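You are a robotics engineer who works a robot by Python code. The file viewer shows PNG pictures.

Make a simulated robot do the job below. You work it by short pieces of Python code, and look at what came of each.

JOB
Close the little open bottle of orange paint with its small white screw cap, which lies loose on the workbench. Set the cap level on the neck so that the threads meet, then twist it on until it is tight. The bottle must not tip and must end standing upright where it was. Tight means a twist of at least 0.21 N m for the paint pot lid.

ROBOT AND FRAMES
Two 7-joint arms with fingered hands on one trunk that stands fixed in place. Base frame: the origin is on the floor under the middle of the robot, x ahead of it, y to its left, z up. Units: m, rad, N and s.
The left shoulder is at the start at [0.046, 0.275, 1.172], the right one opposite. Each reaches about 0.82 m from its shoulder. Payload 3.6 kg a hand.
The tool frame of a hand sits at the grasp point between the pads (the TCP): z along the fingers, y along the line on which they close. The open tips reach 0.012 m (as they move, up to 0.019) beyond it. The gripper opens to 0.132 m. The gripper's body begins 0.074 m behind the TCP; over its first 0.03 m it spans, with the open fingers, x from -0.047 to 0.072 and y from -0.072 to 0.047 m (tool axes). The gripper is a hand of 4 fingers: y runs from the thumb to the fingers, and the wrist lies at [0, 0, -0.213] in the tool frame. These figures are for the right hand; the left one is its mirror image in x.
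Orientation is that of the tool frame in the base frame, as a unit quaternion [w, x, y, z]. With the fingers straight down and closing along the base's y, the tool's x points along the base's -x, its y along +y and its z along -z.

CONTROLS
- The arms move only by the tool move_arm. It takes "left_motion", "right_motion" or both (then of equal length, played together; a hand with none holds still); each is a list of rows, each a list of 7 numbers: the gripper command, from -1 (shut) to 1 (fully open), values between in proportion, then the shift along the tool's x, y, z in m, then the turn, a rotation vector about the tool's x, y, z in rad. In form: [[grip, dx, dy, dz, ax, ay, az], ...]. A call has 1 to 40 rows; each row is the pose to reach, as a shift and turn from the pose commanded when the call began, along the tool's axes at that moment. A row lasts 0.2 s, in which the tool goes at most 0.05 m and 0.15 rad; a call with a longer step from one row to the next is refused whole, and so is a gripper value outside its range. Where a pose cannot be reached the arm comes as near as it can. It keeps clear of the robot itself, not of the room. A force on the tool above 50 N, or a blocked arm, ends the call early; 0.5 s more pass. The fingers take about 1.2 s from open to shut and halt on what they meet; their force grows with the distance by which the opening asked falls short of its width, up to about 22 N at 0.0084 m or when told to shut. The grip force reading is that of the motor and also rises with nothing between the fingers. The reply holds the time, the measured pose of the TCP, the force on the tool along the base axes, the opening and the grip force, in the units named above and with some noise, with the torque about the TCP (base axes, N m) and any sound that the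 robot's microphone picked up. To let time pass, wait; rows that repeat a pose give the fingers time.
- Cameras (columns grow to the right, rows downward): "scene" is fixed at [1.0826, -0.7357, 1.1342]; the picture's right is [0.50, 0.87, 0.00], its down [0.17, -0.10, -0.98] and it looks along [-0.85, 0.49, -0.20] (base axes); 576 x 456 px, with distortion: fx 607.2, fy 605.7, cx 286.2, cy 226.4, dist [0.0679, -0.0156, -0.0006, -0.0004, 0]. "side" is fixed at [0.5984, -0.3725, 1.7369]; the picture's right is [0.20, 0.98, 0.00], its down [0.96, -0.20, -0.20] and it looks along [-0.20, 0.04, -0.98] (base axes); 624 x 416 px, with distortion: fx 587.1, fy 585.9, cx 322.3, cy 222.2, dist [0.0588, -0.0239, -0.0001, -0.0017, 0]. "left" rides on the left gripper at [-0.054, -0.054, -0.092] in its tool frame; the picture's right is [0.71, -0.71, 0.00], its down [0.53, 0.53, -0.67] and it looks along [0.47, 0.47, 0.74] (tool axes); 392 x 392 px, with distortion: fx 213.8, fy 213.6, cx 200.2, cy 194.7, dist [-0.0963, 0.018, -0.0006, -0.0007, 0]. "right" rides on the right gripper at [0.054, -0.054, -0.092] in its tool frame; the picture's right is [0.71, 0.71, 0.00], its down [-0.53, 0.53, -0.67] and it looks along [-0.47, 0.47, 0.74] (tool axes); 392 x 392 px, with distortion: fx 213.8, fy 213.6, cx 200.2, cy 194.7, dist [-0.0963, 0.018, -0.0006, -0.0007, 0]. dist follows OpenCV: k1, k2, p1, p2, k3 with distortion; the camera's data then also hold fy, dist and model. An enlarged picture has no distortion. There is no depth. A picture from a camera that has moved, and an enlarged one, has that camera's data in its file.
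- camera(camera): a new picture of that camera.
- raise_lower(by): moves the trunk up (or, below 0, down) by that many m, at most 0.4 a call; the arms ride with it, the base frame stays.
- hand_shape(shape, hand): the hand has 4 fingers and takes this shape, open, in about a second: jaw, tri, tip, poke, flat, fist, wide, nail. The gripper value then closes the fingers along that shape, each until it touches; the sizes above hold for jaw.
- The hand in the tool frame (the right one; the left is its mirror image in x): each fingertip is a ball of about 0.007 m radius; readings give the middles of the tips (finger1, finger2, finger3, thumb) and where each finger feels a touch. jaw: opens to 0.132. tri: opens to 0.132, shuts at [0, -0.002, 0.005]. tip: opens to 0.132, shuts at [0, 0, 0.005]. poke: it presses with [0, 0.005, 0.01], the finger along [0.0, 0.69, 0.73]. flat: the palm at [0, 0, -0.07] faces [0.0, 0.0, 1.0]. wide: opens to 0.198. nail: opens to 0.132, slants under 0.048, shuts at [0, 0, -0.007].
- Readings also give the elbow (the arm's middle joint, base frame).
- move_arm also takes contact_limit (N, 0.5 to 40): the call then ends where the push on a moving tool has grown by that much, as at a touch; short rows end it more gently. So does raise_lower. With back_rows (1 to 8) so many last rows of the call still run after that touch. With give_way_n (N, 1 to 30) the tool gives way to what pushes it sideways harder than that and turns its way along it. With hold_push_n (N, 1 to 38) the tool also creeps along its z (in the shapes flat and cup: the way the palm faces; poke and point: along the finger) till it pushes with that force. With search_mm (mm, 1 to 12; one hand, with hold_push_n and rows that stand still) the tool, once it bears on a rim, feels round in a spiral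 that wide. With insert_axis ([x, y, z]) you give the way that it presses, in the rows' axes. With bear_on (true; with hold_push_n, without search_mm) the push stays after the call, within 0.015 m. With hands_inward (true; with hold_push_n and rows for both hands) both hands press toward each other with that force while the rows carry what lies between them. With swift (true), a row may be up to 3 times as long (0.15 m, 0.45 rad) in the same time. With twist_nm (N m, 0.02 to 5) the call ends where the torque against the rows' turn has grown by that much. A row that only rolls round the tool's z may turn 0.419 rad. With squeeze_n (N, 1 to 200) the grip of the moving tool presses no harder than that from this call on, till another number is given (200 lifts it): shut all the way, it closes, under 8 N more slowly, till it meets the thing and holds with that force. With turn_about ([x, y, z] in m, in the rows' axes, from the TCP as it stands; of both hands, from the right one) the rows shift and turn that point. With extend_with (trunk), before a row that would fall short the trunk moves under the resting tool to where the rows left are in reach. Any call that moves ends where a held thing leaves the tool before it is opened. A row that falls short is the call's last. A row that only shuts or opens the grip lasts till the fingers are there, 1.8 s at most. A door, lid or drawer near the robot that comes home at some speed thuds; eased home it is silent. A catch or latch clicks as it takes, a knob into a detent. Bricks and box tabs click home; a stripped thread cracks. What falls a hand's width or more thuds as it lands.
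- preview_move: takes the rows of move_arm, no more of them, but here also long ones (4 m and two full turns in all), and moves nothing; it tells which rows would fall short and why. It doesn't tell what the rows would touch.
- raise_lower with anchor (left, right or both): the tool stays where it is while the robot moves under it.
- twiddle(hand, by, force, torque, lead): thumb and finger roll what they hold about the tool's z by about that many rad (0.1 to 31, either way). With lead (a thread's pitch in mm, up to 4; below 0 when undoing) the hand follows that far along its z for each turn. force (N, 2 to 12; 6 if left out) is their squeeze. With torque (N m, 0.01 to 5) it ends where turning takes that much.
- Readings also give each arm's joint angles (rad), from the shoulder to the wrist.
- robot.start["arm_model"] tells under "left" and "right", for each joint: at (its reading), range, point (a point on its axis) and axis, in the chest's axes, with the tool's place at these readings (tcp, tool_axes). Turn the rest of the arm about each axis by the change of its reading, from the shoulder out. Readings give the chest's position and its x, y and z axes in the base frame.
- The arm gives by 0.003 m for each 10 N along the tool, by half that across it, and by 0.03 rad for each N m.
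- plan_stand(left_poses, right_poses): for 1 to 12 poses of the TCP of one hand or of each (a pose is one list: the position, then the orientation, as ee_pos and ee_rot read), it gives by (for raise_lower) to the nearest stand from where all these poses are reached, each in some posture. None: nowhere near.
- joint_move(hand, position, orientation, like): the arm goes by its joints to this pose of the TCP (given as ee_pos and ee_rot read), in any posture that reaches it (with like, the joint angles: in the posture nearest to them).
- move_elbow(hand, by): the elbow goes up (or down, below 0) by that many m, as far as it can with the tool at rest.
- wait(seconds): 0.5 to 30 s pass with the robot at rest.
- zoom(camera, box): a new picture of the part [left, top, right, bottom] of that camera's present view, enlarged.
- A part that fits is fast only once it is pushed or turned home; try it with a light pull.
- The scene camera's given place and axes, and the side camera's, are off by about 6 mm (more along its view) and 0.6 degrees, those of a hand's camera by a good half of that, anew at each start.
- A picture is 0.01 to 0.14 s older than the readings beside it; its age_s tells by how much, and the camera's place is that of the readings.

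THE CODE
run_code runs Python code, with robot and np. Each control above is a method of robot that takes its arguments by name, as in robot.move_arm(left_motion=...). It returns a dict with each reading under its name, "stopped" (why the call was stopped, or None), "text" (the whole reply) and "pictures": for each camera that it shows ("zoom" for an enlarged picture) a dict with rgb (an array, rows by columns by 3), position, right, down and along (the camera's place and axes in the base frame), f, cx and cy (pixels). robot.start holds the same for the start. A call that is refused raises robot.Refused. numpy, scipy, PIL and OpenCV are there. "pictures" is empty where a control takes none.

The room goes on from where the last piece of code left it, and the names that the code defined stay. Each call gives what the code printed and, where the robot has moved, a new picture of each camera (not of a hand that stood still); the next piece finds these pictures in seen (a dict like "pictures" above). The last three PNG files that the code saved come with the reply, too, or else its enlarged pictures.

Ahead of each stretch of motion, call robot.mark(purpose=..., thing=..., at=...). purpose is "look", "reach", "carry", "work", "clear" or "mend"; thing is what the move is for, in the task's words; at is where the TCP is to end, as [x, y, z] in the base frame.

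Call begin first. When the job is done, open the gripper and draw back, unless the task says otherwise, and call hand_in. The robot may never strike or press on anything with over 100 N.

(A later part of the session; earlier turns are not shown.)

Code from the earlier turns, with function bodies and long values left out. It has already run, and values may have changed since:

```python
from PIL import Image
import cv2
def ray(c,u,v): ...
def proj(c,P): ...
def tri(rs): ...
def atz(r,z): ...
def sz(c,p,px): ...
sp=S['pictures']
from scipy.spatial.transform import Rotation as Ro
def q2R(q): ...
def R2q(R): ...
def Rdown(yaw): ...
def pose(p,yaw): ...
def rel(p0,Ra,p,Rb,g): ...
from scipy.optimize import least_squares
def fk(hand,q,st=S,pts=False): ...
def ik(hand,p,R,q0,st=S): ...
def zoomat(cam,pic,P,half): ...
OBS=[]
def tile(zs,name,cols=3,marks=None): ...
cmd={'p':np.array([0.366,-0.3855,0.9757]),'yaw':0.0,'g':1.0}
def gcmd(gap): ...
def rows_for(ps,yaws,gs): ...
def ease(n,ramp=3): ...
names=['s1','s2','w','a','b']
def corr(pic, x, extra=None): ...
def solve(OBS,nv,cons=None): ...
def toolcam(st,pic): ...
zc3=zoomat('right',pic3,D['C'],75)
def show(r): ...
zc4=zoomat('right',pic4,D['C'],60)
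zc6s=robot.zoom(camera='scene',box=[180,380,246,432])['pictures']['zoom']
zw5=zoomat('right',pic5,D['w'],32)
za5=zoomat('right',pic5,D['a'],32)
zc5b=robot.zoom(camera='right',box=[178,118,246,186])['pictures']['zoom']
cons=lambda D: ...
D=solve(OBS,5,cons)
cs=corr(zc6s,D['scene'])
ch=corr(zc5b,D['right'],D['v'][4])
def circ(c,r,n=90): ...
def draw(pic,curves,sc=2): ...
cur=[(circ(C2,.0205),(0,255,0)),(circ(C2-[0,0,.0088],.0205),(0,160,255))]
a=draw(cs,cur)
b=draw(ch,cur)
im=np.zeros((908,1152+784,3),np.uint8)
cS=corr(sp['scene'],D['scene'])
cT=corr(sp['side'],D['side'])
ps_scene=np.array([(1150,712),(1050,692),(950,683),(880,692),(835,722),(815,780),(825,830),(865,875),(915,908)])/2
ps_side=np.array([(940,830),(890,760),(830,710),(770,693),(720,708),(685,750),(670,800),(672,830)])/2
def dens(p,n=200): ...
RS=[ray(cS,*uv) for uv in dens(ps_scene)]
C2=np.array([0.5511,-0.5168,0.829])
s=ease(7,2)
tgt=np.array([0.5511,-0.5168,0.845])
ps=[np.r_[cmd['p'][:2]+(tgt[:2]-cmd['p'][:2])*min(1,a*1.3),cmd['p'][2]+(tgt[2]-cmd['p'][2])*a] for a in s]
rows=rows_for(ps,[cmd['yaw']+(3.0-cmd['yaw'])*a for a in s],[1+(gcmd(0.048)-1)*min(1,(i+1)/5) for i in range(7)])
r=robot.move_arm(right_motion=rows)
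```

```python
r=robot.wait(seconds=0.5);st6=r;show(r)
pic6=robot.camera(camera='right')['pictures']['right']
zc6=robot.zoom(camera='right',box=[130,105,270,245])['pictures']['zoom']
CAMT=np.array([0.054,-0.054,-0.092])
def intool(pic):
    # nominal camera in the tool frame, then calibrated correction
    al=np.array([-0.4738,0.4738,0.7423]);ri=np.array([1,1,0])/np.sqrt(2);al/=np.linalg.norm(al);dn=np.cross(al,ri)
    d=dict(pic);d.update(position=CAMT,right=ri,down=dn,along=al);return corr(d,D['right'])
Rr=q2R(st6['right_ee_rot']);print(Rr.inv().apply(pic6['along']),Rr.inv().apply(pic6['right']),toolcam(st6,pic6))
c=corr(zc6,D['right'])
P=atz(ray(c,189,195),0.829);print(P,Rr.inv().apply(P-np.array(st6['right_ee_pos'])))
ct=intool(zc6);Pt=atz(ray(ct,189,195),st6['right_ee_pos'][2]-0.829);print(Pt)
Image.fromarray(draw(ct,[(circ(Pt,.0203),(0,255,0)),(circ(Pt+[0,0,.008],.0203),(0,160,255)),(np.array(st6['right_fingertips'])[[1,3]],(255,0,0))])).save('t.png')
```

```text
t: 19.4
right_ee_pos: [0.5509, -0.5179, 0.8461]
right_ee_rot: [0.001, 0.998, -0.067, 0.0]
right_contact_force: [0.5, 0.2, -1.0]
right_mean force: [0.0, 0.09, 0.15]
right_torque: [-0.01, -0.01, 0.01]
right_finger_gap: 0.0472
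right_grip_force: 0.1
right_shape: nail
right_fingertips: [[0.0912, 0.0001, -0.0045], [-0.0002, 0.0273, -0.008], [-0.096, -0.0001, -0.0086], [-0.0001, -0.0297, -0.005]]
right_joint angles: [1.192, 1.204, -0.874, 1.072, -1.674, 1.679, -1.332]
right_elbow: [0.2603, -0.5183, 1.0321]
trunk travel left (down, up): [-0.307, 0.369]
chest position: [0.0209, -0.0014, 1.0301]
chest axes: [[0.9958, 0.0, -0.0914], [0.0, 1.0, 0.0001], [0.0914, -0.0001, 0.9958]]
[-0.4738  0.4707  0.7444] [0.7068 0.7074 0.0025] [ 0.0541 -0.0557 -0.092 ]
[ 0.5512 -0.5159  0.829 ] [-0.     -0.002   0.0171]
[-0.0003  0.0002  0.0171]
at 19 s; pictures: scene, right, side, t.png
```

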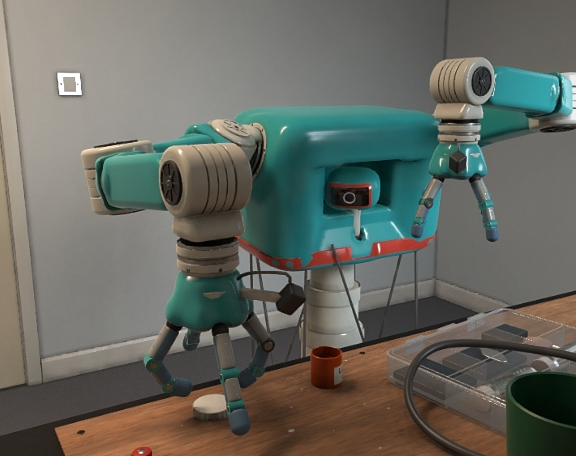

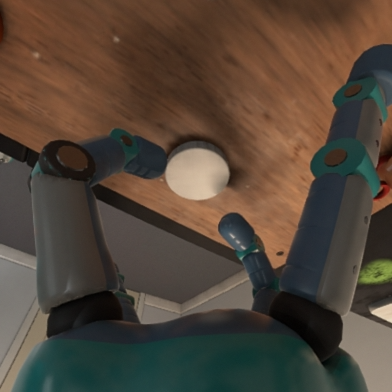

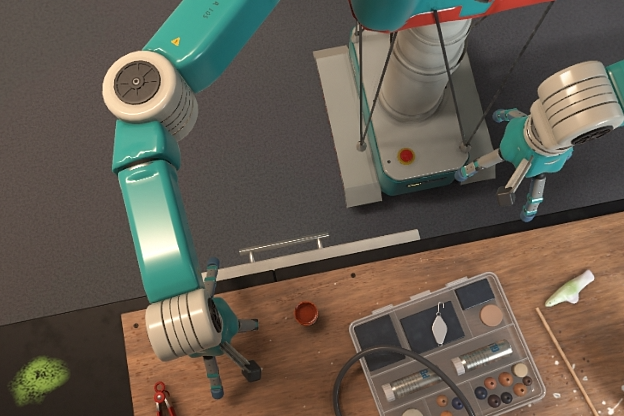

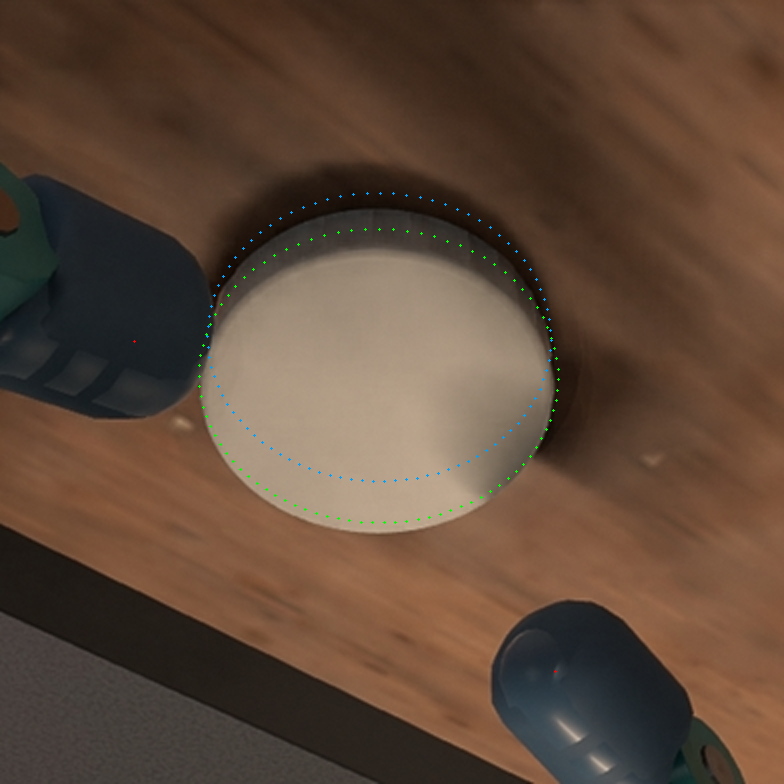

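```python
RAD={'B':.0172,'C':.0198,'C2':.0198}
def pfeat(c,k,P):
    if k in RAD:
        u=proj(c,circ(P,RAD[k],73));return (u.max(0)+u.min(0))/2
    return proj(c,P)[0]
def solve(OBS,nv,cons=None):
    x0=np.r_[np.zeros(18),np.zeros(6*nv),.821,.5578,-.3826,.8566,.5412,-.6008,.829,.551,-.517,np.array([[.5135,-.3035],[.5215,-.64],[.618,-.47],[.555,-.42],[.52,-.33]]).ravel()]
    def un(x):
        D={'scene':x[:6],'side':x[6:12],'right':x[12:18],'v':x[18:18+6*nv].reshape(nv,6)};y=x[18+6*nv:]
        D['z']=y[0];D['B']=y[1:4];D['C']=y[4:7];D['C2']=np.r_[y[7:9],y[6]]
        for i,n in enumerate(names): D[n]=np.r_[y[9+2*i:11+2*i],y[0]+(0.0005 if n[0]=='s' else 0)]
        return D
    def f(x):
        D=un(x);e=[]
        for cam,pic,k,u,v,vi in OBS:
            c=corr(pic,D[cam],D['v'][vi] if cam=='right' else None)
            e+=list((pfeat(c,k,D[k])-[u,v])/(1.5 if k in RAD else 1.2))
        for cam,sc in (('scene',1),('side',1),('right',.55)):
            e+=list(D[cam]/(sc*np.array([.004,.004,.007,.007,.007,.007])))
        e+=list((D['v']/np.array([.0007]*3+[.001]*3)).ravel())
        e+=[(D['B'][2]-D['z']-.036)/.001,(D['C'][2]-D['z']-.008)/.0007]
        if cons: e+=cons(D)
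        return np.array(e)
    s=least_squares(f,x0,x_scale=1e-3);D=un(s.x)
    cov=np.linalg.inv(s.jac.T@s.jac);D['sd']=un(np.sqrt(np.diag(cov)));D['res']=s.fun
    return D
OBS+=[('scene',zc6s,'C2',285.5,207.5,0),('right',zc6,'C2',189,195.5,5),('right',zc6,'a',0,0,5)][:2]
zw6=zoomat('right',pic6,D['a'],32);print(proj(corr(zw6,D['right']),D['a']))
cons=lambda D:[(D['z']-0.8203)/0.0008]
D=solve(OBS,6,cons)
for k in ('scene','side','right','v','z','B','C','C2'): print(k,D[k],'+-',D['sd'][k] if k!='v' else '')
print(D['res'][:2*len(OBS)].round(1))
def fitc(c,k,u,v,z):
    s=least_squares(lambda x:pfeat(c,k,np.r_[x,z])-[u,v],atz(ray(c,u,v),z)[:2],x_scale=1e-3);return np.r_[s.x,z]
ct=intool(zc6);Pt=fitc(ct,'C2',189,195.5,st6['right_ee_pos'][2]-D['C2'][2]);print(Pt)
print(Rr.inv().apply(D['C2']-np.array(st6['right_ee_pos'])))
Image.fromarray(draw(ct,[(circ(Pt,.02),(0,255,0)),(circ(Pt+[0,0,.008],.02),(0,160,255)),(np.array(st6['right_fingertips'])[[1,3]],(255,0,0))])).save('t.png')
```

```text
[[190.1854 236.7359]]
scene [-0.0005  0.0027 -0.0024 -0.0022  0.0061  0.0123] +- [0.002  0.0015 0.0024 0.0019 0.0029 0.0016]
side [ 0.002  -0.0008 -0.0014 -0.0054  0.006   0.0074] +- [0.003  0.0032 0.0032 0.0036 0.0033 0.0029]
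right [ 0.001  -0.0025 -0.0001  0.0079  0.0037 -0.0009] +- [0.0009 0.0008 0.0011 0.0026 0.0027 0.0023]
v [[-0.0009 -0.0003 -0.0002 -0.0007  0.0008  0.0004]
 [ 0.0005  0.0002  0.0005  0.0005 -0.0003 -0.0001]
 [ 0.0006 -0.0003 -0.0002 -0.     -0.0003  0.0003]
 [-0.0005  0.0009  0.0004  0.0001  0.0002 -0.0002]
 [-0.0002 -0.0004 -0.0005 -0.0001  0.     -0.0002]
 [ 0.0004 -0.0001 -0.0002 -0.     -0.0001  0.0001]] +- 
z 0.8205967149460404 +- 0.0007575617848019483
B [ 0.5577 -0.3824  0.8565] +- [0.0007 0.0005 0.0008]
C [ 0.5403 -0.6002  0.8292] +- [0.0006 0.0006 0.0008]
C2 [ 0.5506 -0.5168  0.8292] +- [0.0007 0.0005 0.0008]
[-0.2 -0.6  0.3  0.4  0.3 -0.8  0.1 -0.1 -0.2  0.1  0.   0.1  0.1 -0.4  0.3  0.7  0.2  0.1  0.1 -0.5 -0.4 -0.   0.3  0.6  0.3 -1.3  0.9  0.2 -0.6
  1.2 -0.2 -0.2 -0.2  0.8 -0.1  0.1 -0.5  0.5 -0.1 -1.1 -1.8  0.3  1.4 -0.1 -0.2  0.6  0.1 -0.3 -0.6  1.2  0.4 -1.  -0.2 -0.3 -0.3  0.7 -0.4  0.3
  0.4 -0.3 -0.  -0.3  0.3 -0.2]
[-0.0015  0.0012  0.0169]
[-0.0005 -0.0011  0.0169]
at 19 s; pictures: t.png
```

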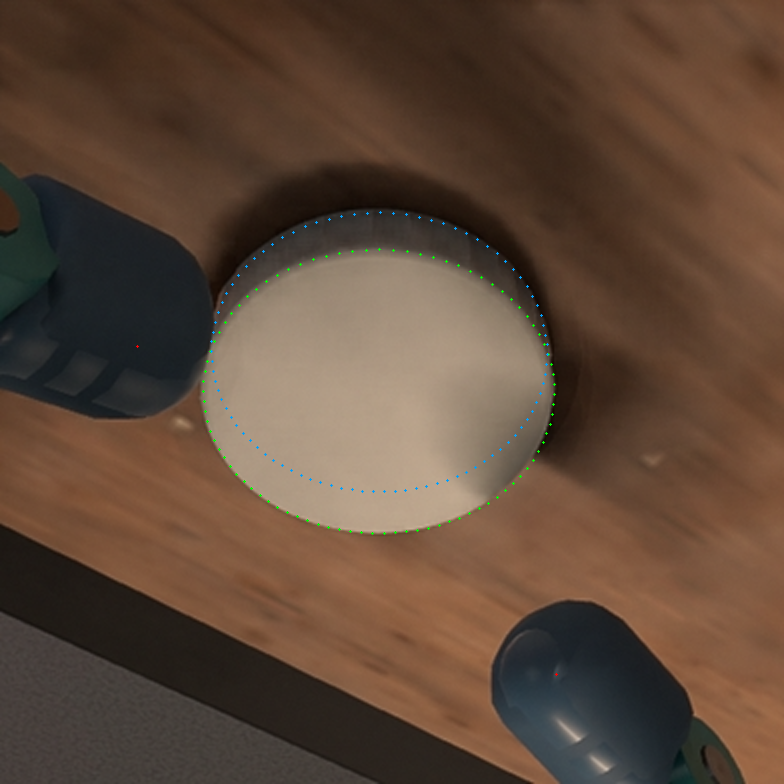

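```python
print('check, first grasp:',fitc(intool(zc4),'C',194.5,199,0.0048))
dx,dy=-0.0012,0.001
zz=[0.005,0.010,0.015,0.019,0.0215]+list(np.arange(0.0228,0.0305,0.001))
rows=[[gcmd(0.053),dx*min(1,(i+1)/2),dy*min(1,(i+1)/2),float(z),0,0,0] for i,z in enumerate(zz)]
robot.mark(purpose='mend',thing='small white screw cap',at=[0.5505,-0.5175,0.823])
r=robot.move_arm(right_motion=rows,contact_limit=3);st7=r;show(r)
zc7=robot.zoom(camera='right',box=[130,135,270,275])['pictures']['zoom']
zc7t=robot.zoom(camera='scene',box=[160,360,270,447])['pictures']['zoom']
```

```text
check, first grasp: [-0.0017  0.0024  0.0048]
t: 21.8
right_ee_pos: [0.5486, -0.5173, 0.8233]
right_ee_rot: [0.001, 0.998, -0.067, 0.0]
right_contact_force: [-0.4, 0.5, 1.5]
right_torque: [-0.02, -0.01, 0.0]
right_finger_gap: 0.0524
right_grip_force: 0.0
right_shape: nail
right_fingertips: [[0.0906, 0.0001, -0.005], [0.0006, 0.0323, -0.0047], [-0.0951, 0.0003, -0.0078], [-0.0006, -0.033, -0.0039]]
right_touch: [-, [0.0004, 0.0307, 0.003], -, [-0.0004, -0.0295, 0.0026]]
right_joint angles: [1.152, 1.197, -0.88, 1.079, -1.677, 1.635, -1.33]
right_elbow: [0.2585, -0.5173, 1.023]
right joints allow a turn about the tool's z of: [4.363, -1.571]
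trunk travel left (down, up): [-0.307, 0.369]
chest position: [0.0207, -0.0013, 1.0301]
chest axes: [[0.9958, 0.0, -0.0912], [0.0, 1.0, 0.0], [0.0912, 0.0, 0.9958]]
stopped in row 9 (right hand): the force on the tool changed by as much as was asked; the commanded pose now lies on the row's line, as far along as the tool got
at 22 s; pictures: scene, right, side, 089_zoom.png, 090_zoom.png
```

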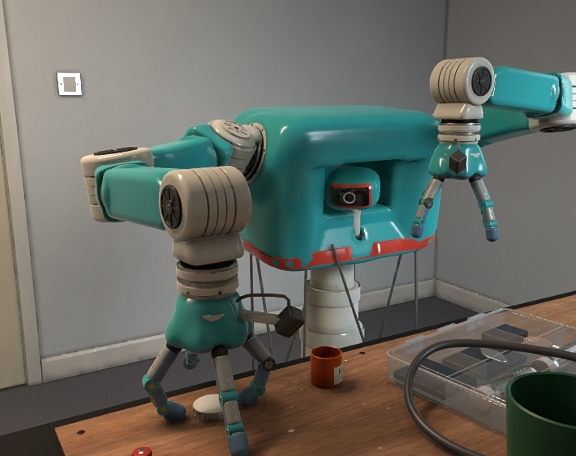

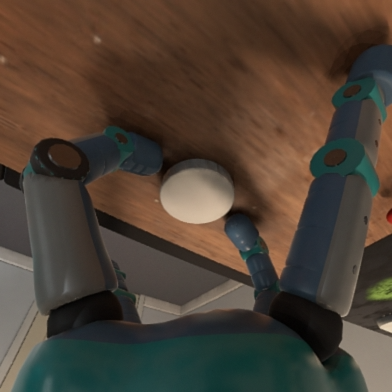

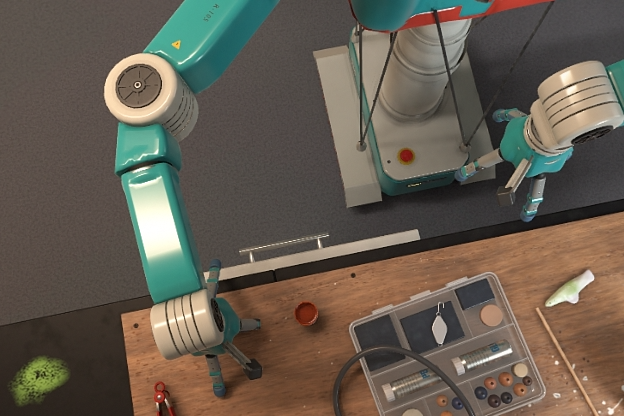

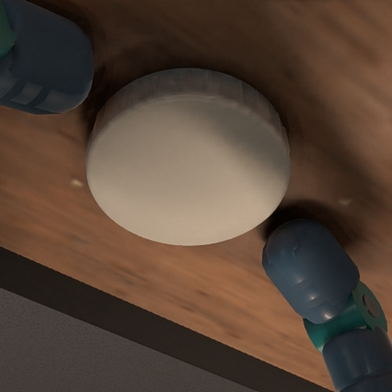

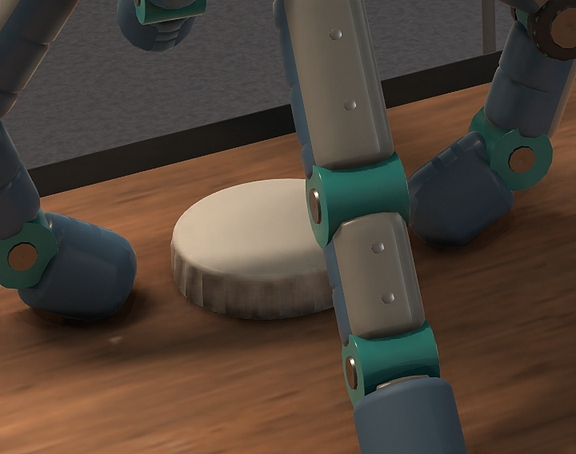

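```python
Pt=fitc(intool(zc7),'C2',188,171.5,0.0028-0.0083);print(Pt)
robot.mark(purpose='mend',thing='small white screw cap',at=[0.5495,-0.5173,0.822])
r=robot.move_arm(right_motion=[[-1,0,0,0,0,0,0]]*3,squeeze_n=5,hold_push_n=3);st8=r;show(r)
zc8=robot.zoom(camera='right',box=[140,135,260,255])['pictures']['zoom']
zc8t=robot.zoom(camera='scene',box=[170,370,260,441])['pictures']['zoom']
```

```text
[-0.0006  0.0003 -0.0055]
t: 24.4
right_ee_pos: [0.5498, -0.5179, 0.819]
right_ee_rot: [0.0, 0.998, -0.068, 0.004]
right_contact_force: [1.3, 0.5, 2.5]
right_mean force: [-0.07, -0.02, 2.81]
right_torque: [-0.03, -0.24, -0.01]
right_finger_gap: 0.0375
right_grip_force: 4.9
right_shape: nail
right_fingertips: [[0.0906, 0.0007, -0.0043], [0.0, 0.0184, -0.007], [-0.0856, -0.0004, -0.0007], [-0.0002, -0.0297, -0.0075]]
right_touch: [[0.0899, -0.0005, 0.0007], [-0.0003, 0.0142, -0.0065], -, [-0.0003, -0.0256, -0.0062]]
right_joint angles: [1.145, 1.197, -0.88, 1.082, -1.679, 1.621, -1.33]
right_elbow: [0.259, -0.5208, 1.0219]
right joints allow a turn about the tool's z of: [4.363, -1.571]
trunk travel left (down, up): [-0.307, 0.369]
chest position: [0.0206, -0.0012, 1.0301]
chest axes: [[0.9958, 0.0, -0.0911], [0.0, 1.0, -0.0001], [0.0911, 0.0001, 0.9958]]
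at 24 s; pictures: scene, right, side, 093_zoom.png, 094_zoom.png
```

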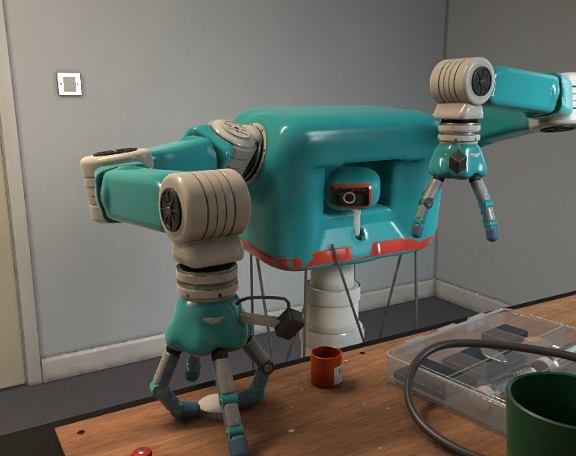

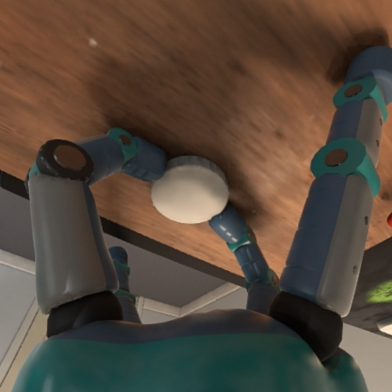

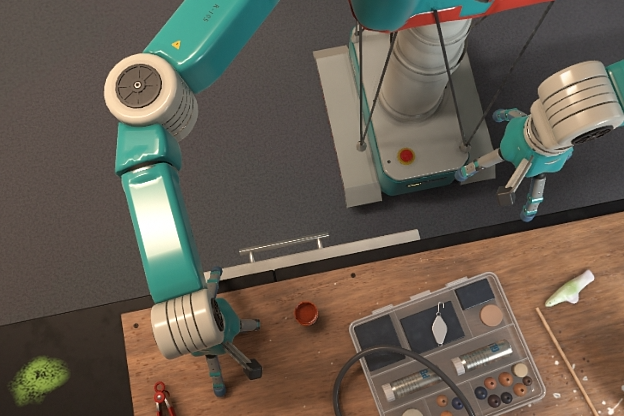

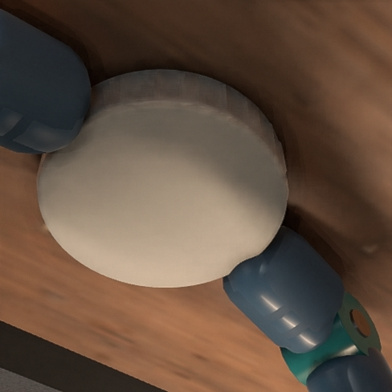

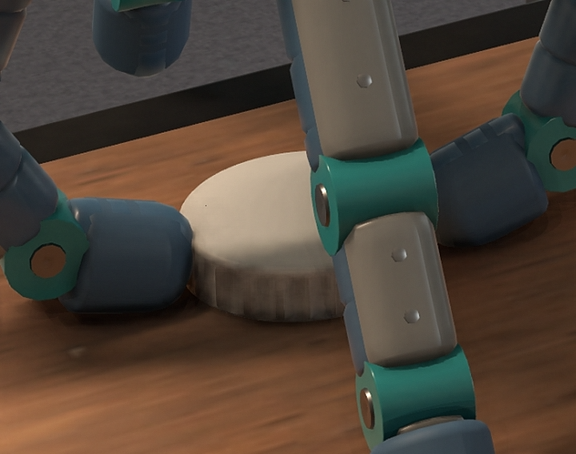

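```python
robot.mark(purpose='mend',thing='small white screw cap',at=[0.5498,-0.5179,0.827])
r=robot.move_arm(right_motion=[[-1,0,0,-0.004,0,0,0],[-1,0,0,-0.008,0,0,0]]);st9=r;show(r)
zc9=robot.zoom(camera='right',box=[140,135,260,255])['pictures']['zoom']
r=robot.wait(seconds=1.0);st9b=r;show(r)
zc9b=robot.zoom(camera='right',box=[140,135,260,255])['pictures']['zoom']
zc9t=robot.zoom(camera='scene',box=[170,365,260,436])['pictures']['zoom']
tile([zc8,zc9,zc9b,zc9t],'t.png',2)
```

```text
t: 25.1
right_ee_pos: [0.549, -0.5186, 0.8249]
right_ee_rot: [0.001, 0.998, -0.068, 0.001]
right_contact_force: [-0.4, -0.4, -0.3]
right_torque: [-0.02, -0.01, -0.02]
right_finger_gap: 0.0372
right_grip_force: 5.0
right_shape: nail
right_fingertips: [[0.0869, -0.0003, -0.0022], [0.0, 0.0184, -0.007], [-0.0792, -0.0003, 0.0025], [0.0, -0.0301, -0.006]]
right_touch: [-, [0.0002, 0.0135, -0.0067], -, [-0.0007, -0.026, -0.0051]]
right_joint angles: [1.155, 1.201, -0.88, 1.079, -1.677, 1.639, -1.332]
right_elbow: [0.2589, -0.5197, 1.0257]
right joints allow a turn about the tool's z of: [4.363, -1.571]
trunk travel left (down, up): [-0.307, 0.369]
chest position: [0.0208, -0.0014, 1.0301]
chest axes: [[0.9958, 0.0, -0.0914], [0.0, 1.0, 0.0001], [0.0914, -0.0001, 0.9958]]
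t: 26.1
right_ee_pos: [0.5493, -0.5179, 0.8261]
right_ee_rot: [0.0, 0.998, -0.067, 0.0]
right_contact_force: [-0.6, 0.1, 0.0]
right_mean force: [-0.07, 0.01, -0.08]
right_torque: [-0.02, -0.02, -0.01]
right_finger_gap: 0.0372
right_grip_force: 5.2
right_shape: nail
right_fingertips: [[0.0868, 0.0001, -0.0005], [-0.0005, 0.0177, -0.0066], [-0.0792, -0.0003, 0.0025], [-0.0002, -0.0304, -0.0069]]
right_touch: [-, [0.0005, 0.0139, -0.0063], -, [-0.0001, -0.0253, -0.0056]]
right_joint angles: [1.157, 1.201, -0.88, 1.079, -1.676, 1.639, -1.332]
right_elbow: [0.2589, -0.5197, 1.0257]
trunk travel left (down, up): [-0.307, 0.369]
chest position: [0.0209, -0.0014, 1.0301]
chest axes: [[0.9958, 0.0, -0.0914], [0.0, 1.0, 0.0001], [0.0914, -0.0001, 0.9958]]
at 26 s; pictures: scene, right, side, t.png
```

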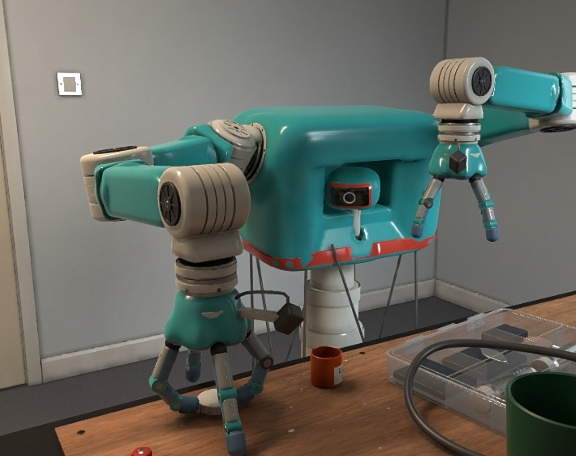

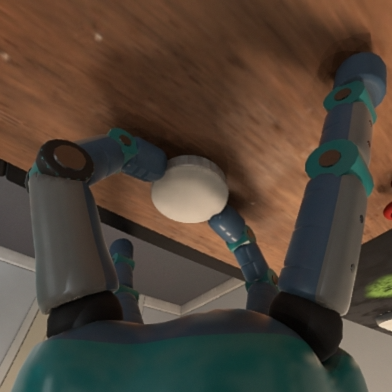

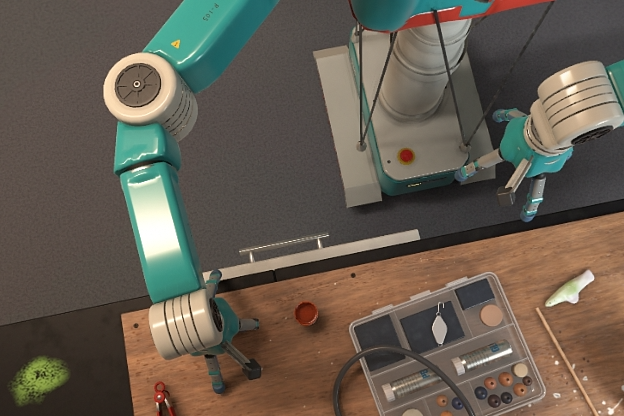

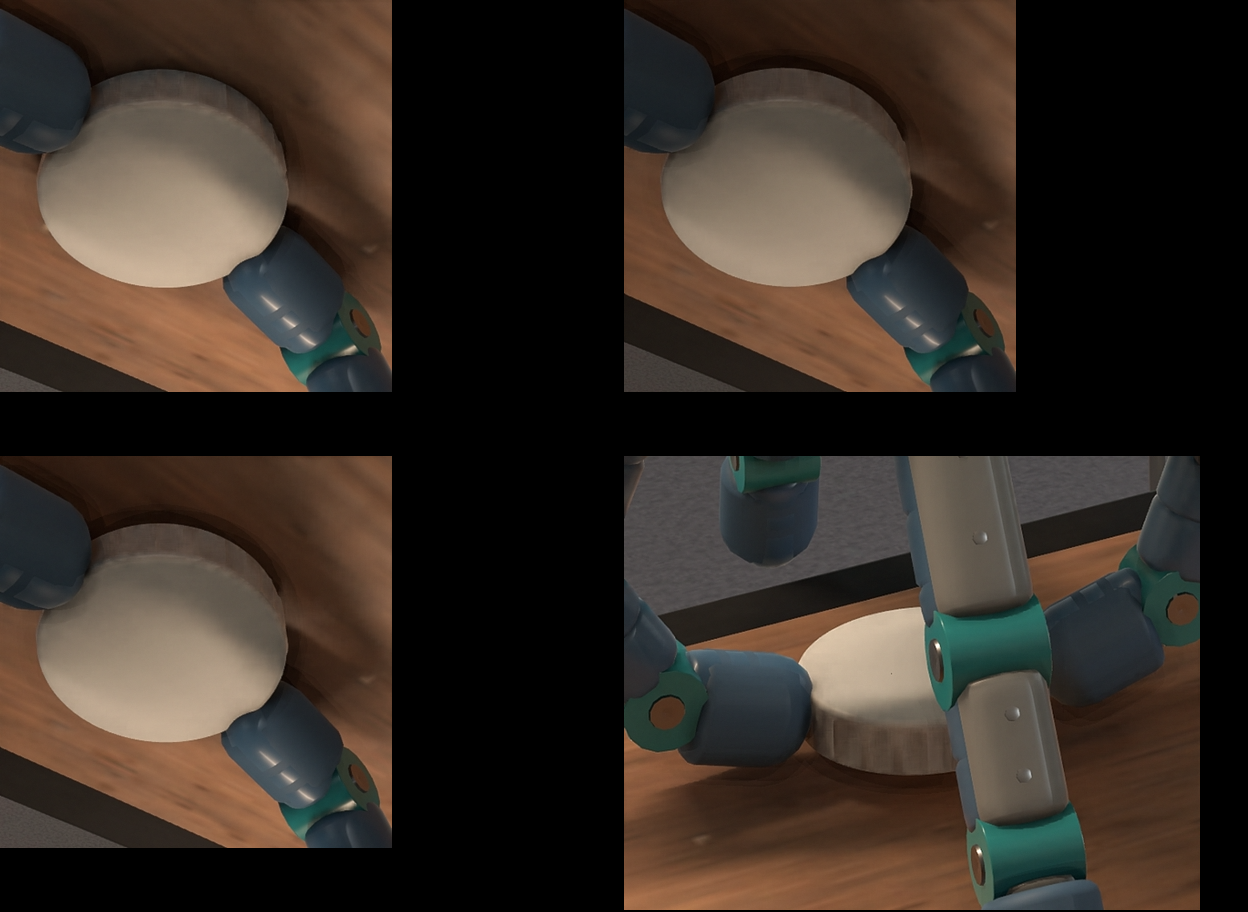

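```python
from scipy.ndimage import map_coordinates,gaussian_filter
def capcurves(x,th,rt=0.0198,rb=0.0202,h=0.0082,up=-1):
    # x: top centre(3), tilt(2); up=-1: tool frame (z down), +1: base frame
    R=Ro.from_rotvec([x[3],x[4],0])
    e=np.stack([np.cos(th),np.sin(th),0*th],1)
    return x[:3]+R.apply(e*rt),x[:3]+R.apply(e*rb+[0,0,-up*h])
def edgepts(pic,U,N,w=7):
    im=gaussian_filter(pic['rgb'].astype(float),(0.8,0.8,0));t=np.arange(-w,w+.01,.25);out=[]
    for u,n in zip(U,N):
        P=u+t[:,None]*n
        v=np.stack([map_coordinates(im[...,k],[P[:,1],P[:,0]],order=1,mode='nearest') for k in range(3)],1)
        g=np.linalg.norm(np.gradient(v,axis=0),axis=1);out.append(P[g.argmax()])
    return np.array(out)
def normals(fn,th):
    a=fn(th);b=fn(th+1e-3);T=b-a;T/=np.linalg.norm(T,axis=1)[:,None];return a,np.stack([T[:,1],-T[:,0]],1)
def fitcap(c,x0,tht,thb,free=(0,1,2,3,4),up=-1,ws=(8,4,3),**kw):
    x=np.array(x0,float);free=list(free)
    for w in ws:
        Ut,Nt=normals(lambda t:proj(c,capcurves(x,t,up=up,**kw)[0]),tht);Ub,Nb=normals(lambda t:proj(c,capcurves(x,t,up=up,**kw)[1]),thb)
        Et=edgepts(c,Ut,Nt,w);Eb=edgepts(c,Ub,Nb,w)
        def f(y):
            xx=x.copy();xx[free]=y
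            return np.r_[((proj(c,capcurves(xx,tht,up=up,**kw)[0])-Et)*Nt).sum(1),((proj(c,capcurves(xx,thb,up=up,**kw)[1])-Eb)*Nb).sum(1)]
        s=least_squares(f,x[free],x_scale=np.array([1e-3]*3+[.02]*2)[free],loss='soft_l1',f_scale=0.5);x[free]=s.x
    return x,np.median(abs(s.fun)),Et,Eb
dg=np.deg2rad
tht=dg(np.r_[np.arange(58,70,3),np.arange(112,215,3)]);thb=dg(np.arange(-72,25,3))
ims=[]
for nm,z,x0 in (('rest',zc7,[-.0006,.0003,-.0055,0,0]),('8',zc8,[-.0006,-.0055,-.0075,0,0]),('9',zc9,[-.0006,-.0055,-.0075,0,0]),('9b',zc9b,[-.0006,-.0055,-.0075,0,0])):
    c=intool(z);x,e,Et,Eb=fitcap(c,x0,tht,thb);print(nm,x,e)
    x2,e2,_,_=fitcap(c,x0,tht,thb,free=(0,1,3,4));print('   zfix',x2,e2)
    a,b=capcurves(x,np.linspace(0,6.28,80));im=draw(c,[(a,(0,255,0)),(b,(0,160,255))])
    for u,v in np.r_[Et,Eb]: cv2.circle(im,(int(u*2+.5),int(v*2+.5)),1,(255,0,0),-1)
    ims.append(im)
Image.fromarray(np.hstack([ims[0],ims[3]])).save('t.png')
```

```text
rest [-0.0001 -0.0004 -0.006  -0.0113 -0.0008] 0.2204221620069604
   zfix [-0.0003 -0.0001 -0.0055 -0.0126 -0.0139] 0.21240040924372539
8 [-0.0004 -0.0055 -0.0087 -0.0102 -0.0095] 0.23407302548618025
   zfix [-0.0009 -0.0048 -0.0075 -0.0161 -0.0423] 0.28808715473266405
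9 [-0.0004 -0.0056 -0.0086 -0.017  -0.0029] 0.24028129245428398
   zfix [-0.0008 -0.0051 -0.0075 -0.0215 -0.0331] 0.26561271442858236
9b [-0.0004 -0.0057 -0.0085 -0.0165 -0.0043] 0.23186631706783162
   zfix [-0.0008 -0.0052 -0.0075 -0.0213 -0.0315] 0.2539819451754358
at 26 s; pictures: t.png
```

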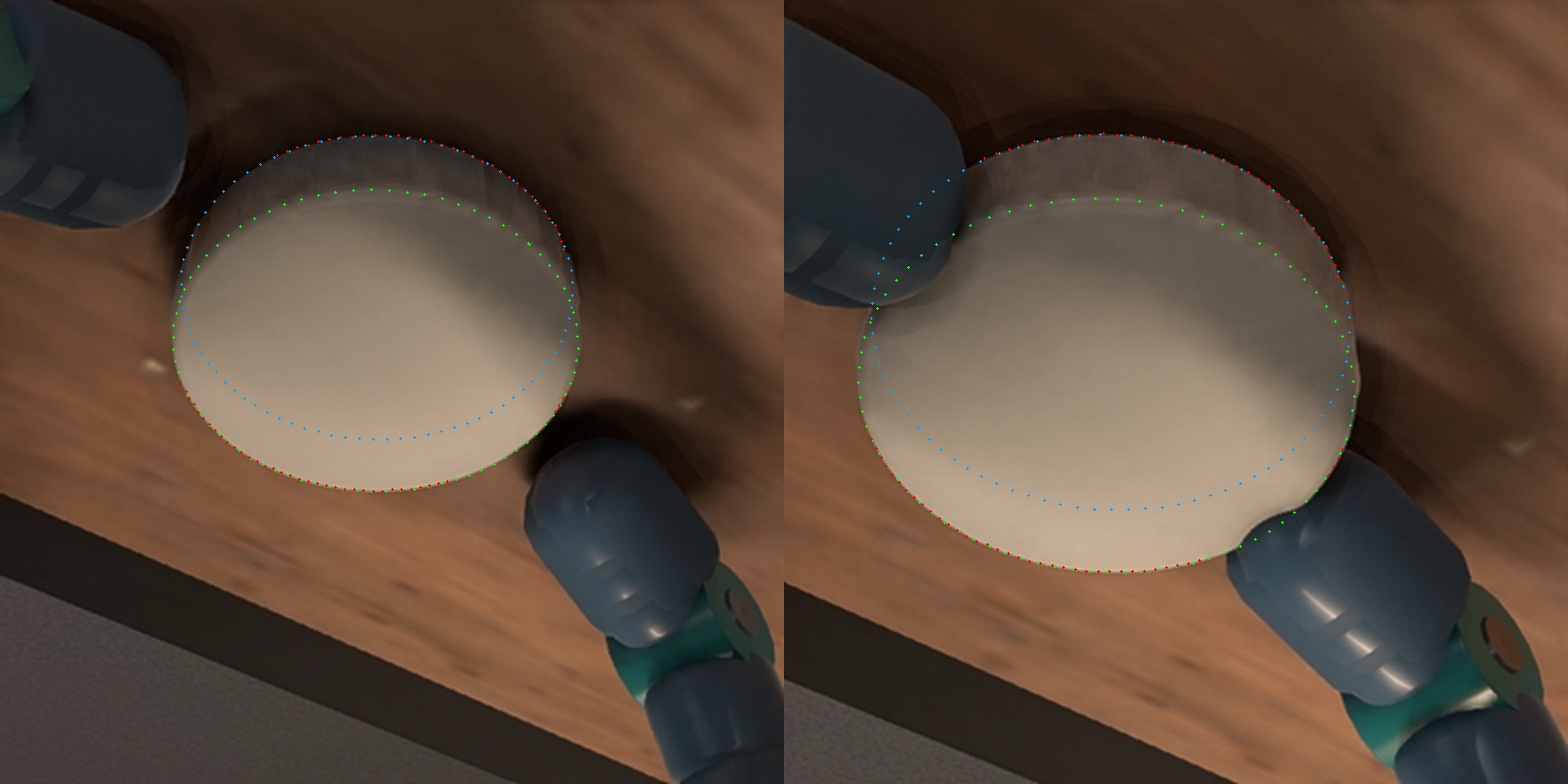

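```python
capT=np.array([-0.0005,-0.0055,0.0])
cmd.update(p=np.array([0.5495,-0.5176,0.826]),yaw=3.005)
tgt=np.array([0.5577,-0.3824,0.8665])-Rdown(3.005).apply(capT)
s=ease(12,3)
zz=[.834,.845,.856,.865,.871,.874,.875,.875,.874,.872,.869,tgt[2]]
ss=np.r_[0,0.02,ease(10,3)*0.98+0.02]
ps=[np.r_[cmd['p'][:2]+(tgt[:2]-cmd['p'][:2])*a,z] for a,z in zip(ss,zz)]
print(np.array(ps))
robot.mark(purpose='carry',thing='small white screw cap',at=tgt.tolist())
r=robot.move_arm(right_motion=rows_for(ps,[3.005]*12,[-1]*12));st10=r;show(r)
cmd.update(p=tgt)
zc10=robot.zoom(camera='right',box=[135,105,255,225])['pictures']['zoom']
zc10t=robot.zoom(camera='scene',box=[280,318,372,391])['pictures']['zoom']
```

```text
[[ 0.5495 -0.5176  0.834 ]
 [ 0.5497 -0.515   0.845 ]
 [ 0.55   -0.5097  0.856 ]
 [ 0.5506 -0.4991  0.865 ]
 [ 0.5516 -0.4832  0.871 ]
 [ 0.5526 -0.4673  0.874 ]
 [ 0.5536 -0.4515  0.875 ]
 [ 0.5545 -0.4356  0.875 ]
 [ 0.5555 -0.4197  0.874 ]
 [ 0.5565 -0.4038  0.872 ]
 [ 0.5571 -0.3932  0.869 ]
 [ 0.5574 -0.3879  0.8665]]
t: 28.9
right_ee_pos: [0.5584, -0.3889, 0.8669]
right_ee_rot: [0.0, 0.998, -0.067, 0.0]
right_contact_force: [-0.1, 0.1, 0.0]
right_torque: [-0.01, -0.04, -0.01]
right_finger_gap: 0.0373
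right_grip_force: 5.2
right_shape: nail
right_fingertips: [[0.0868, 0.0001, -0.0005], [-0.0005, 0.0177, -0.0066], [-0.0792, -0.0003, 0.0025], [-0.0002, -0.0304, -0.0069]]
right_touch: [-, [-0.0002, 0.0135, -0.0051], -, [0.0003, -0.0258, -0.0057]]
right_joint angles: [1.279, 1.089, -0.888, 1.311, -1.669, 1.752, -0.97]
right_elbow: [0.2917, -0.4901, 1.0322]
right joints allow a turn about the tool's z of: [4.014, -1.92]
trunk travel left (down, up): [-0.307, 0.369]
chest position: [0.0209, -0.0013, 1.0301]
chest axes: [[0.9958, 0.0, -0.0914], [0.0, 1.0, 0.0], [0.0914, 0.0, 0.9958]]
at 29 s; pictures: scene, right, side, 103_zoom.png, 104_zoom.png
```

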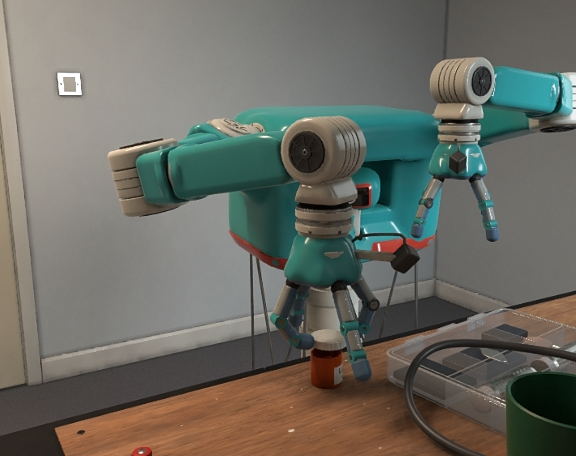

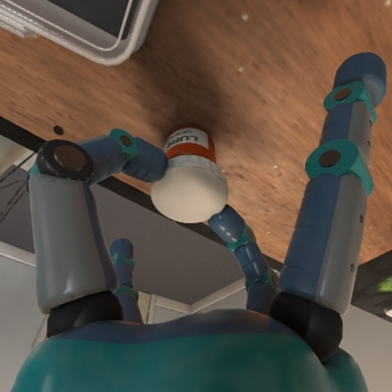

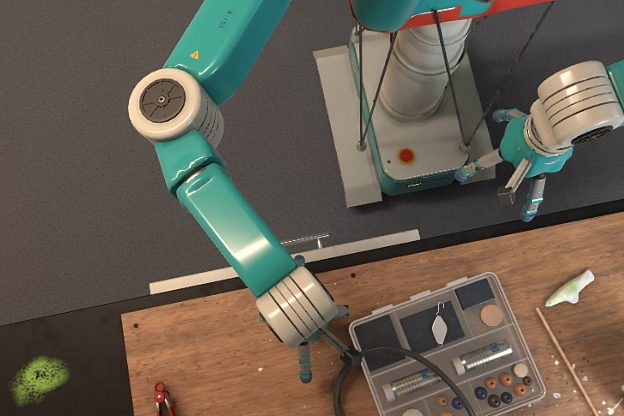

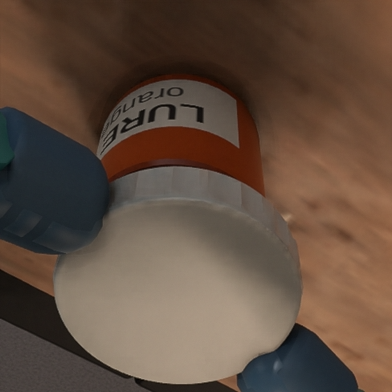

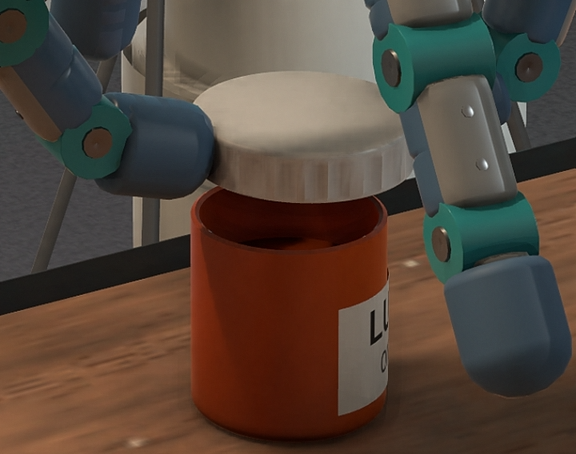

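```python
ch=intool(zc10);cs=corr(zc10t,D['scene'])
xh,e,Et,Eb=fitcap(ch,[-.0004,-.0057,-.0085,-.016,-.004],tht,dg(np.arange(-62,25,3)));print('cap in tool',xh,e)
Rr=q2R(st10['right_ee_rot']);pr=np.array(st10['right_ee_pos'])
xb0=np.r_[pr+Rr.apply(xh[:3]),0,0];print('cap base by readings',xb0)
# scene: camera lies at azimuth about -34 deg
xs,e,Est,Esb=fitcap(cs,xb0,dg(np.arange(100,222,3)),dg(np.arange(-92,20,3)),free=(0,1,2),up=1,ws=(12,5,3));print('cap by scene',xs,e)
# bottle: silhouettes
def sil(c,ctr,r,z):
    v=ctr[:2]-c['position'][:2];d=np.linalg.norm(v);a=np.arctan2(-v[1],-v[0]);b=np.arccos(r/d)
    return [np.stack([ctr[0]+r*np.cos(a+s*b)+0*z,ctr[1]+r*np.sin(a+s*b)+0*z,z],1) for s in (1,-1)]
Bt=Rr.inv().apply(D['B']-pr);print('bottle in tool by readings',Bt)
a,b=capcurves(xh,np.linspace(0,6.28,80))
imh=draw(ch,[(a,(0,255,0)),(b,(0,160,255)),(circ(Bt,.0175),(255,255,0)),(circ(Bt+[0,0,.036],.0175),(255,255,0))]+[(l,(255,0,255)) for l in sil(ch,Bt,.0175,Bt[2]+np.linspace(0,.036,20))])
a,b=capcurves(xs,np.linspace(0,6.28,80),up=1)
ims_=draw(cs,[(a,(0,255,0)),(b,(0,160,255)),(circ(D['B'],.0175),(255,255,0)),(circ(D['B']-[0,0,.036],.0175),(255,255,0))]+[(l,(255,0,255)) for l in sil(cs,D['B'],.0175,D['B'][2]-np.linspace(0,.036,20))])
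im=np.zeros((908,1152+784,3),np.uint8);im[:,:1152]=ims_;im[:784,1152:]=imh
Image.fromarray(im).save('t.png')
```

```text
cap in tool [-0.0004 -0.0059 -0.0085 -0.0228 -0.0033] 0.24489011446171766
cap base by readings [ 0.5588 -0.383   0.8754  0.      0.    ]
cap by scene [ 0.5651 -0.3847  0.8788  0.      0.    ] 0.3056574479433943
bottle in tool by readings [-0.0015 -0.0063  0.0104]
at 29 s; pictures: t.png
```

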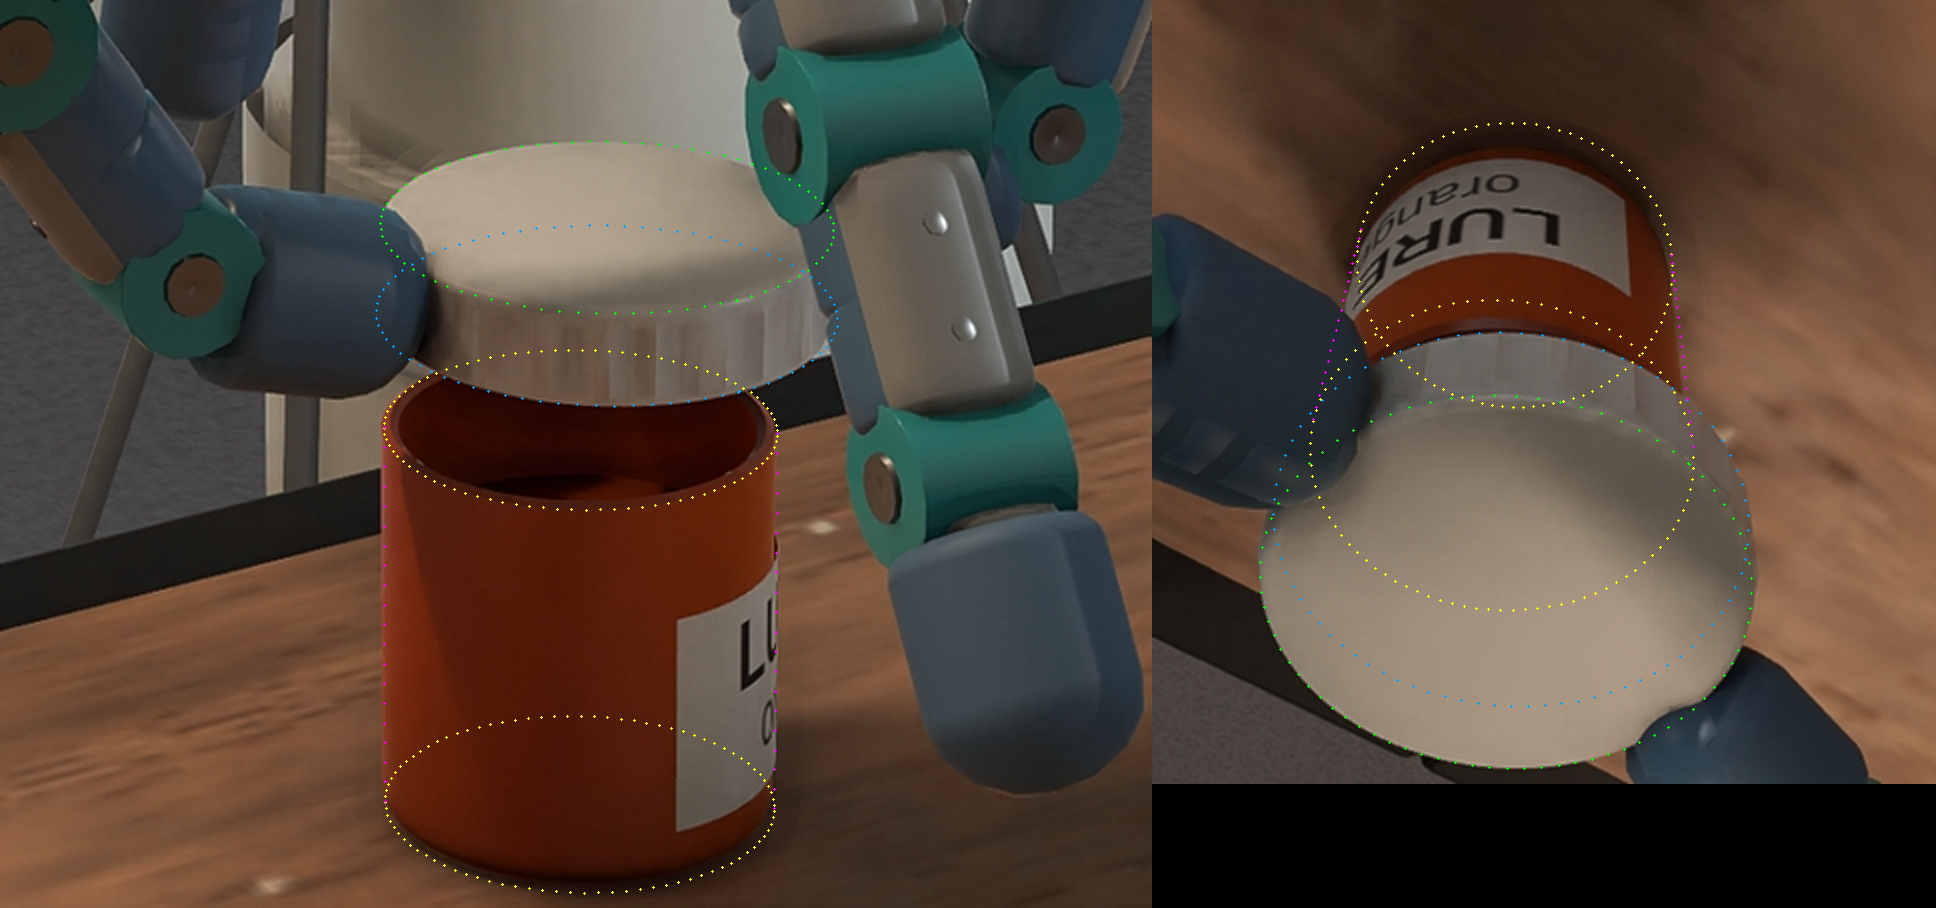

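```python
Bt0=Bt+[-0.0015,0.0015,0]
thr=dg(np.arange(-72,-42,3))
Ur,Nr=normals(lambda t:proj(ch,Bt0+.0174*np.stack([np.cos(t),np.sin(t),0*t],1)),thr)
img=zc10['rgb']
for u in (150,165,175,185):
    print(u,[(v,tuple(int(a) for a in img[v,u])) for v in range(155,170,1)])
zsil=np.linspace(.012,.030,12)
L=sil(ch,Bt0,.0174,Bt0[2]+zsil)
Es=[]
for l in L:
    U=proj(ch,l);T=U[-1]-U[0];T/=np.linalg.norm(T);N=np.tile([T[1],-T[0]],(len(U),1));E=edgepts(ch,U,N,4);Es.append((E,N));print(np.c_[U,E].round(1))
```

```text
150 [(155, (94, 34, 9)), (156, (92, 32, 8)), (157, (92, 33, 9)), (158, (89, 31, 8)), (159, (89, 33, 11)), (160, (83, 33, 16)), (161, (75, 32, 19)), (162, (72, 32, 21)), (163, (69, 31, 21)), (164, (68, 31, 21)), (165, (68, 34, 26)), (166, (47, 19, 12)), (167, (26, 7, 1)), (168, (66, 54, 50)), (169, (125, 120, 115))]
165 [(155, (89, 30, 7)), (156, (90, 32, 9)), (157, (85, 31, 12)), (158, (83, 36, 23)), (159, (81, 44, 36)), (160, (78, 47, 40)), (161, (77, 47, 42)), (162, (76, 46, 40)), (163, (76, 47, 41)), (164, (56, 29, 24)), (165, (32, 10, 6)), (166, (60, 48, 43)), (167, (116, 110, 104)), (168, (112, 108, 102)), (169, (109, 105, 100))]
175 [(155, (86, 29, 7)), (156, (86, 29, 7)), (157, (86, 31, 11)), (158, (81, 32, 16)), (159, (79, 39, 29)), (160, (73, 40, 32)), (161, (74, 42, 35)), (162, (73, 41, 35)), (163, (72, 42, 36)), (164, (53, 27, 21)), (165, (41, 22, 17)), (166, (91, 78, 74)), (167, (112, 103, 98)), (168, (103, 97, 90)), (169, (101, 96, 90))]
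185 [(155, (87, 29, 7)), (156, (86, 30, 8)), (157, (85, 30, 8)), (158, (83, 32, 13)), (159, (78, 33, 19)), (160, (72, 32, 23)), (161, (69, 32, 25)), (162, (69, 33, 26)), (163, (69, 35, 28)), (164, (66, 34, 27)), (165, (44, 19, 11)), (166, (61, 46, 39)), (167, (116, 107, 101)), (168, (113, 106, 100)), (169, (109, 102, 97))]
[[265.  196.3 262.7 196.6]
 [264.5 191.7 264.7 191.7]
 [264.  187.2 263.8 187.2]
 [263.5 182.8 263.3 182.8]
 [263.1 178.4 262.3 178.5]
 [262.6 174.1 262.4 174.1]
 [262.2 169.9 261.7 170. ]
 [261.7 165.8 261.7 165.8]
 [261.3 161.7 260.3 161.8]
 [260.9 157.7 260.6 157.7]
 [260.4 153.8 260.7 153.7]
 [260.  149.9 259.5 149.9]]
[[ 91.  183.6  94.9 184.6]
 [ 92.1 179.1  95.3 179.8]
 [ 93.2 174.6  95.4 175.1]
 [ 94.3 170.2  96.7 170.8]
 [ 95.3 165.9  97.3 166.3]
 [ 96.4 161.6 100.2 162.6]
 [ 97.4 157.5 101.2 158.4]
 [ 98.3 153.4  96.4 152.9]
 [ 99.3 149.4 101.8 149.9]
 [100.3 145.4  98.1 144.9]
 [101.2 141.5  99.  141. ]
 [102.1 137.7  99.7 137.1]]
at 29 s; pictures: none, as the robot has not moved
```

```python
def dist_to(poly,pts):
    out=[]
    for p in pts:
        i=np.argmin(((poly-p)**2).sum(1));i=min(max(i,1),len(poly)-2);T=poly[i+1]-poly[i-1];T/=np.linalg.norm(T)
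        out.append((p-poly[i])@[T[1],-T[0]])
    return np.array(out)
Rpts=Es[0][0][1:];Lpts=Es[1][0][[7,9,10,11]];rim=np.array([(150,159.7),(165,157.6),(175,157.7),(185,158.5)])
uvs=proj(cs,xs[:3])[0]
def f(y):
    B_=y[:3];r_=y[3]
    L=sil(ch,B_,r_,B_[2]+np.linspace(0,.036,200))
    e=list(dist_to(proj(ch,L[0]),Rpts)/2)+list(dist_to(proj(ch,L[1]),Lpts)/1.5)
    e+=list(dist_to(proj(ch,circ(B_+[0,0,.0003],r_,720)),rim)/1.5)
    cb=D['B']+Rr.apply(xh[:3]-B_)
    e+=list((proj(cs,cb)[0]-uvs)/1.0)+[(r_-.0174)/.0003]
    return np.array(e)
s=least_squares(f,np.r_[Bt0,.0174],x_scale=1e-3);print(s.x,s.fun.round(1),np.sqrt(np.diag(np.linalg.inv(s.jac.T@s.jac))))
off=s.x[:3]-xh[:3];print('bottle top - cap top (tool)',off,'base',Rr.apply(off))
```

```text
[-0.0034 -0.0048  0.0116  0.0176] [-0.4 -0.1 -0.1  0.1 -0.1 -0.  -0.3  0.2 -0.1 -0.4 -0.   0.1  0.3  0.3  0.5 -0.5 -0.2 -0.3 -0.3  0.5  0.5  0.7] [0.0002 0.0001 0.0002 0.0001]
bottle top - cap top (tool) [-0.003   0.0011  0.0201] base [-0.0032 -0.0007 -0.0201]
at 29 s; pictures: none, as the robot has not moved
```

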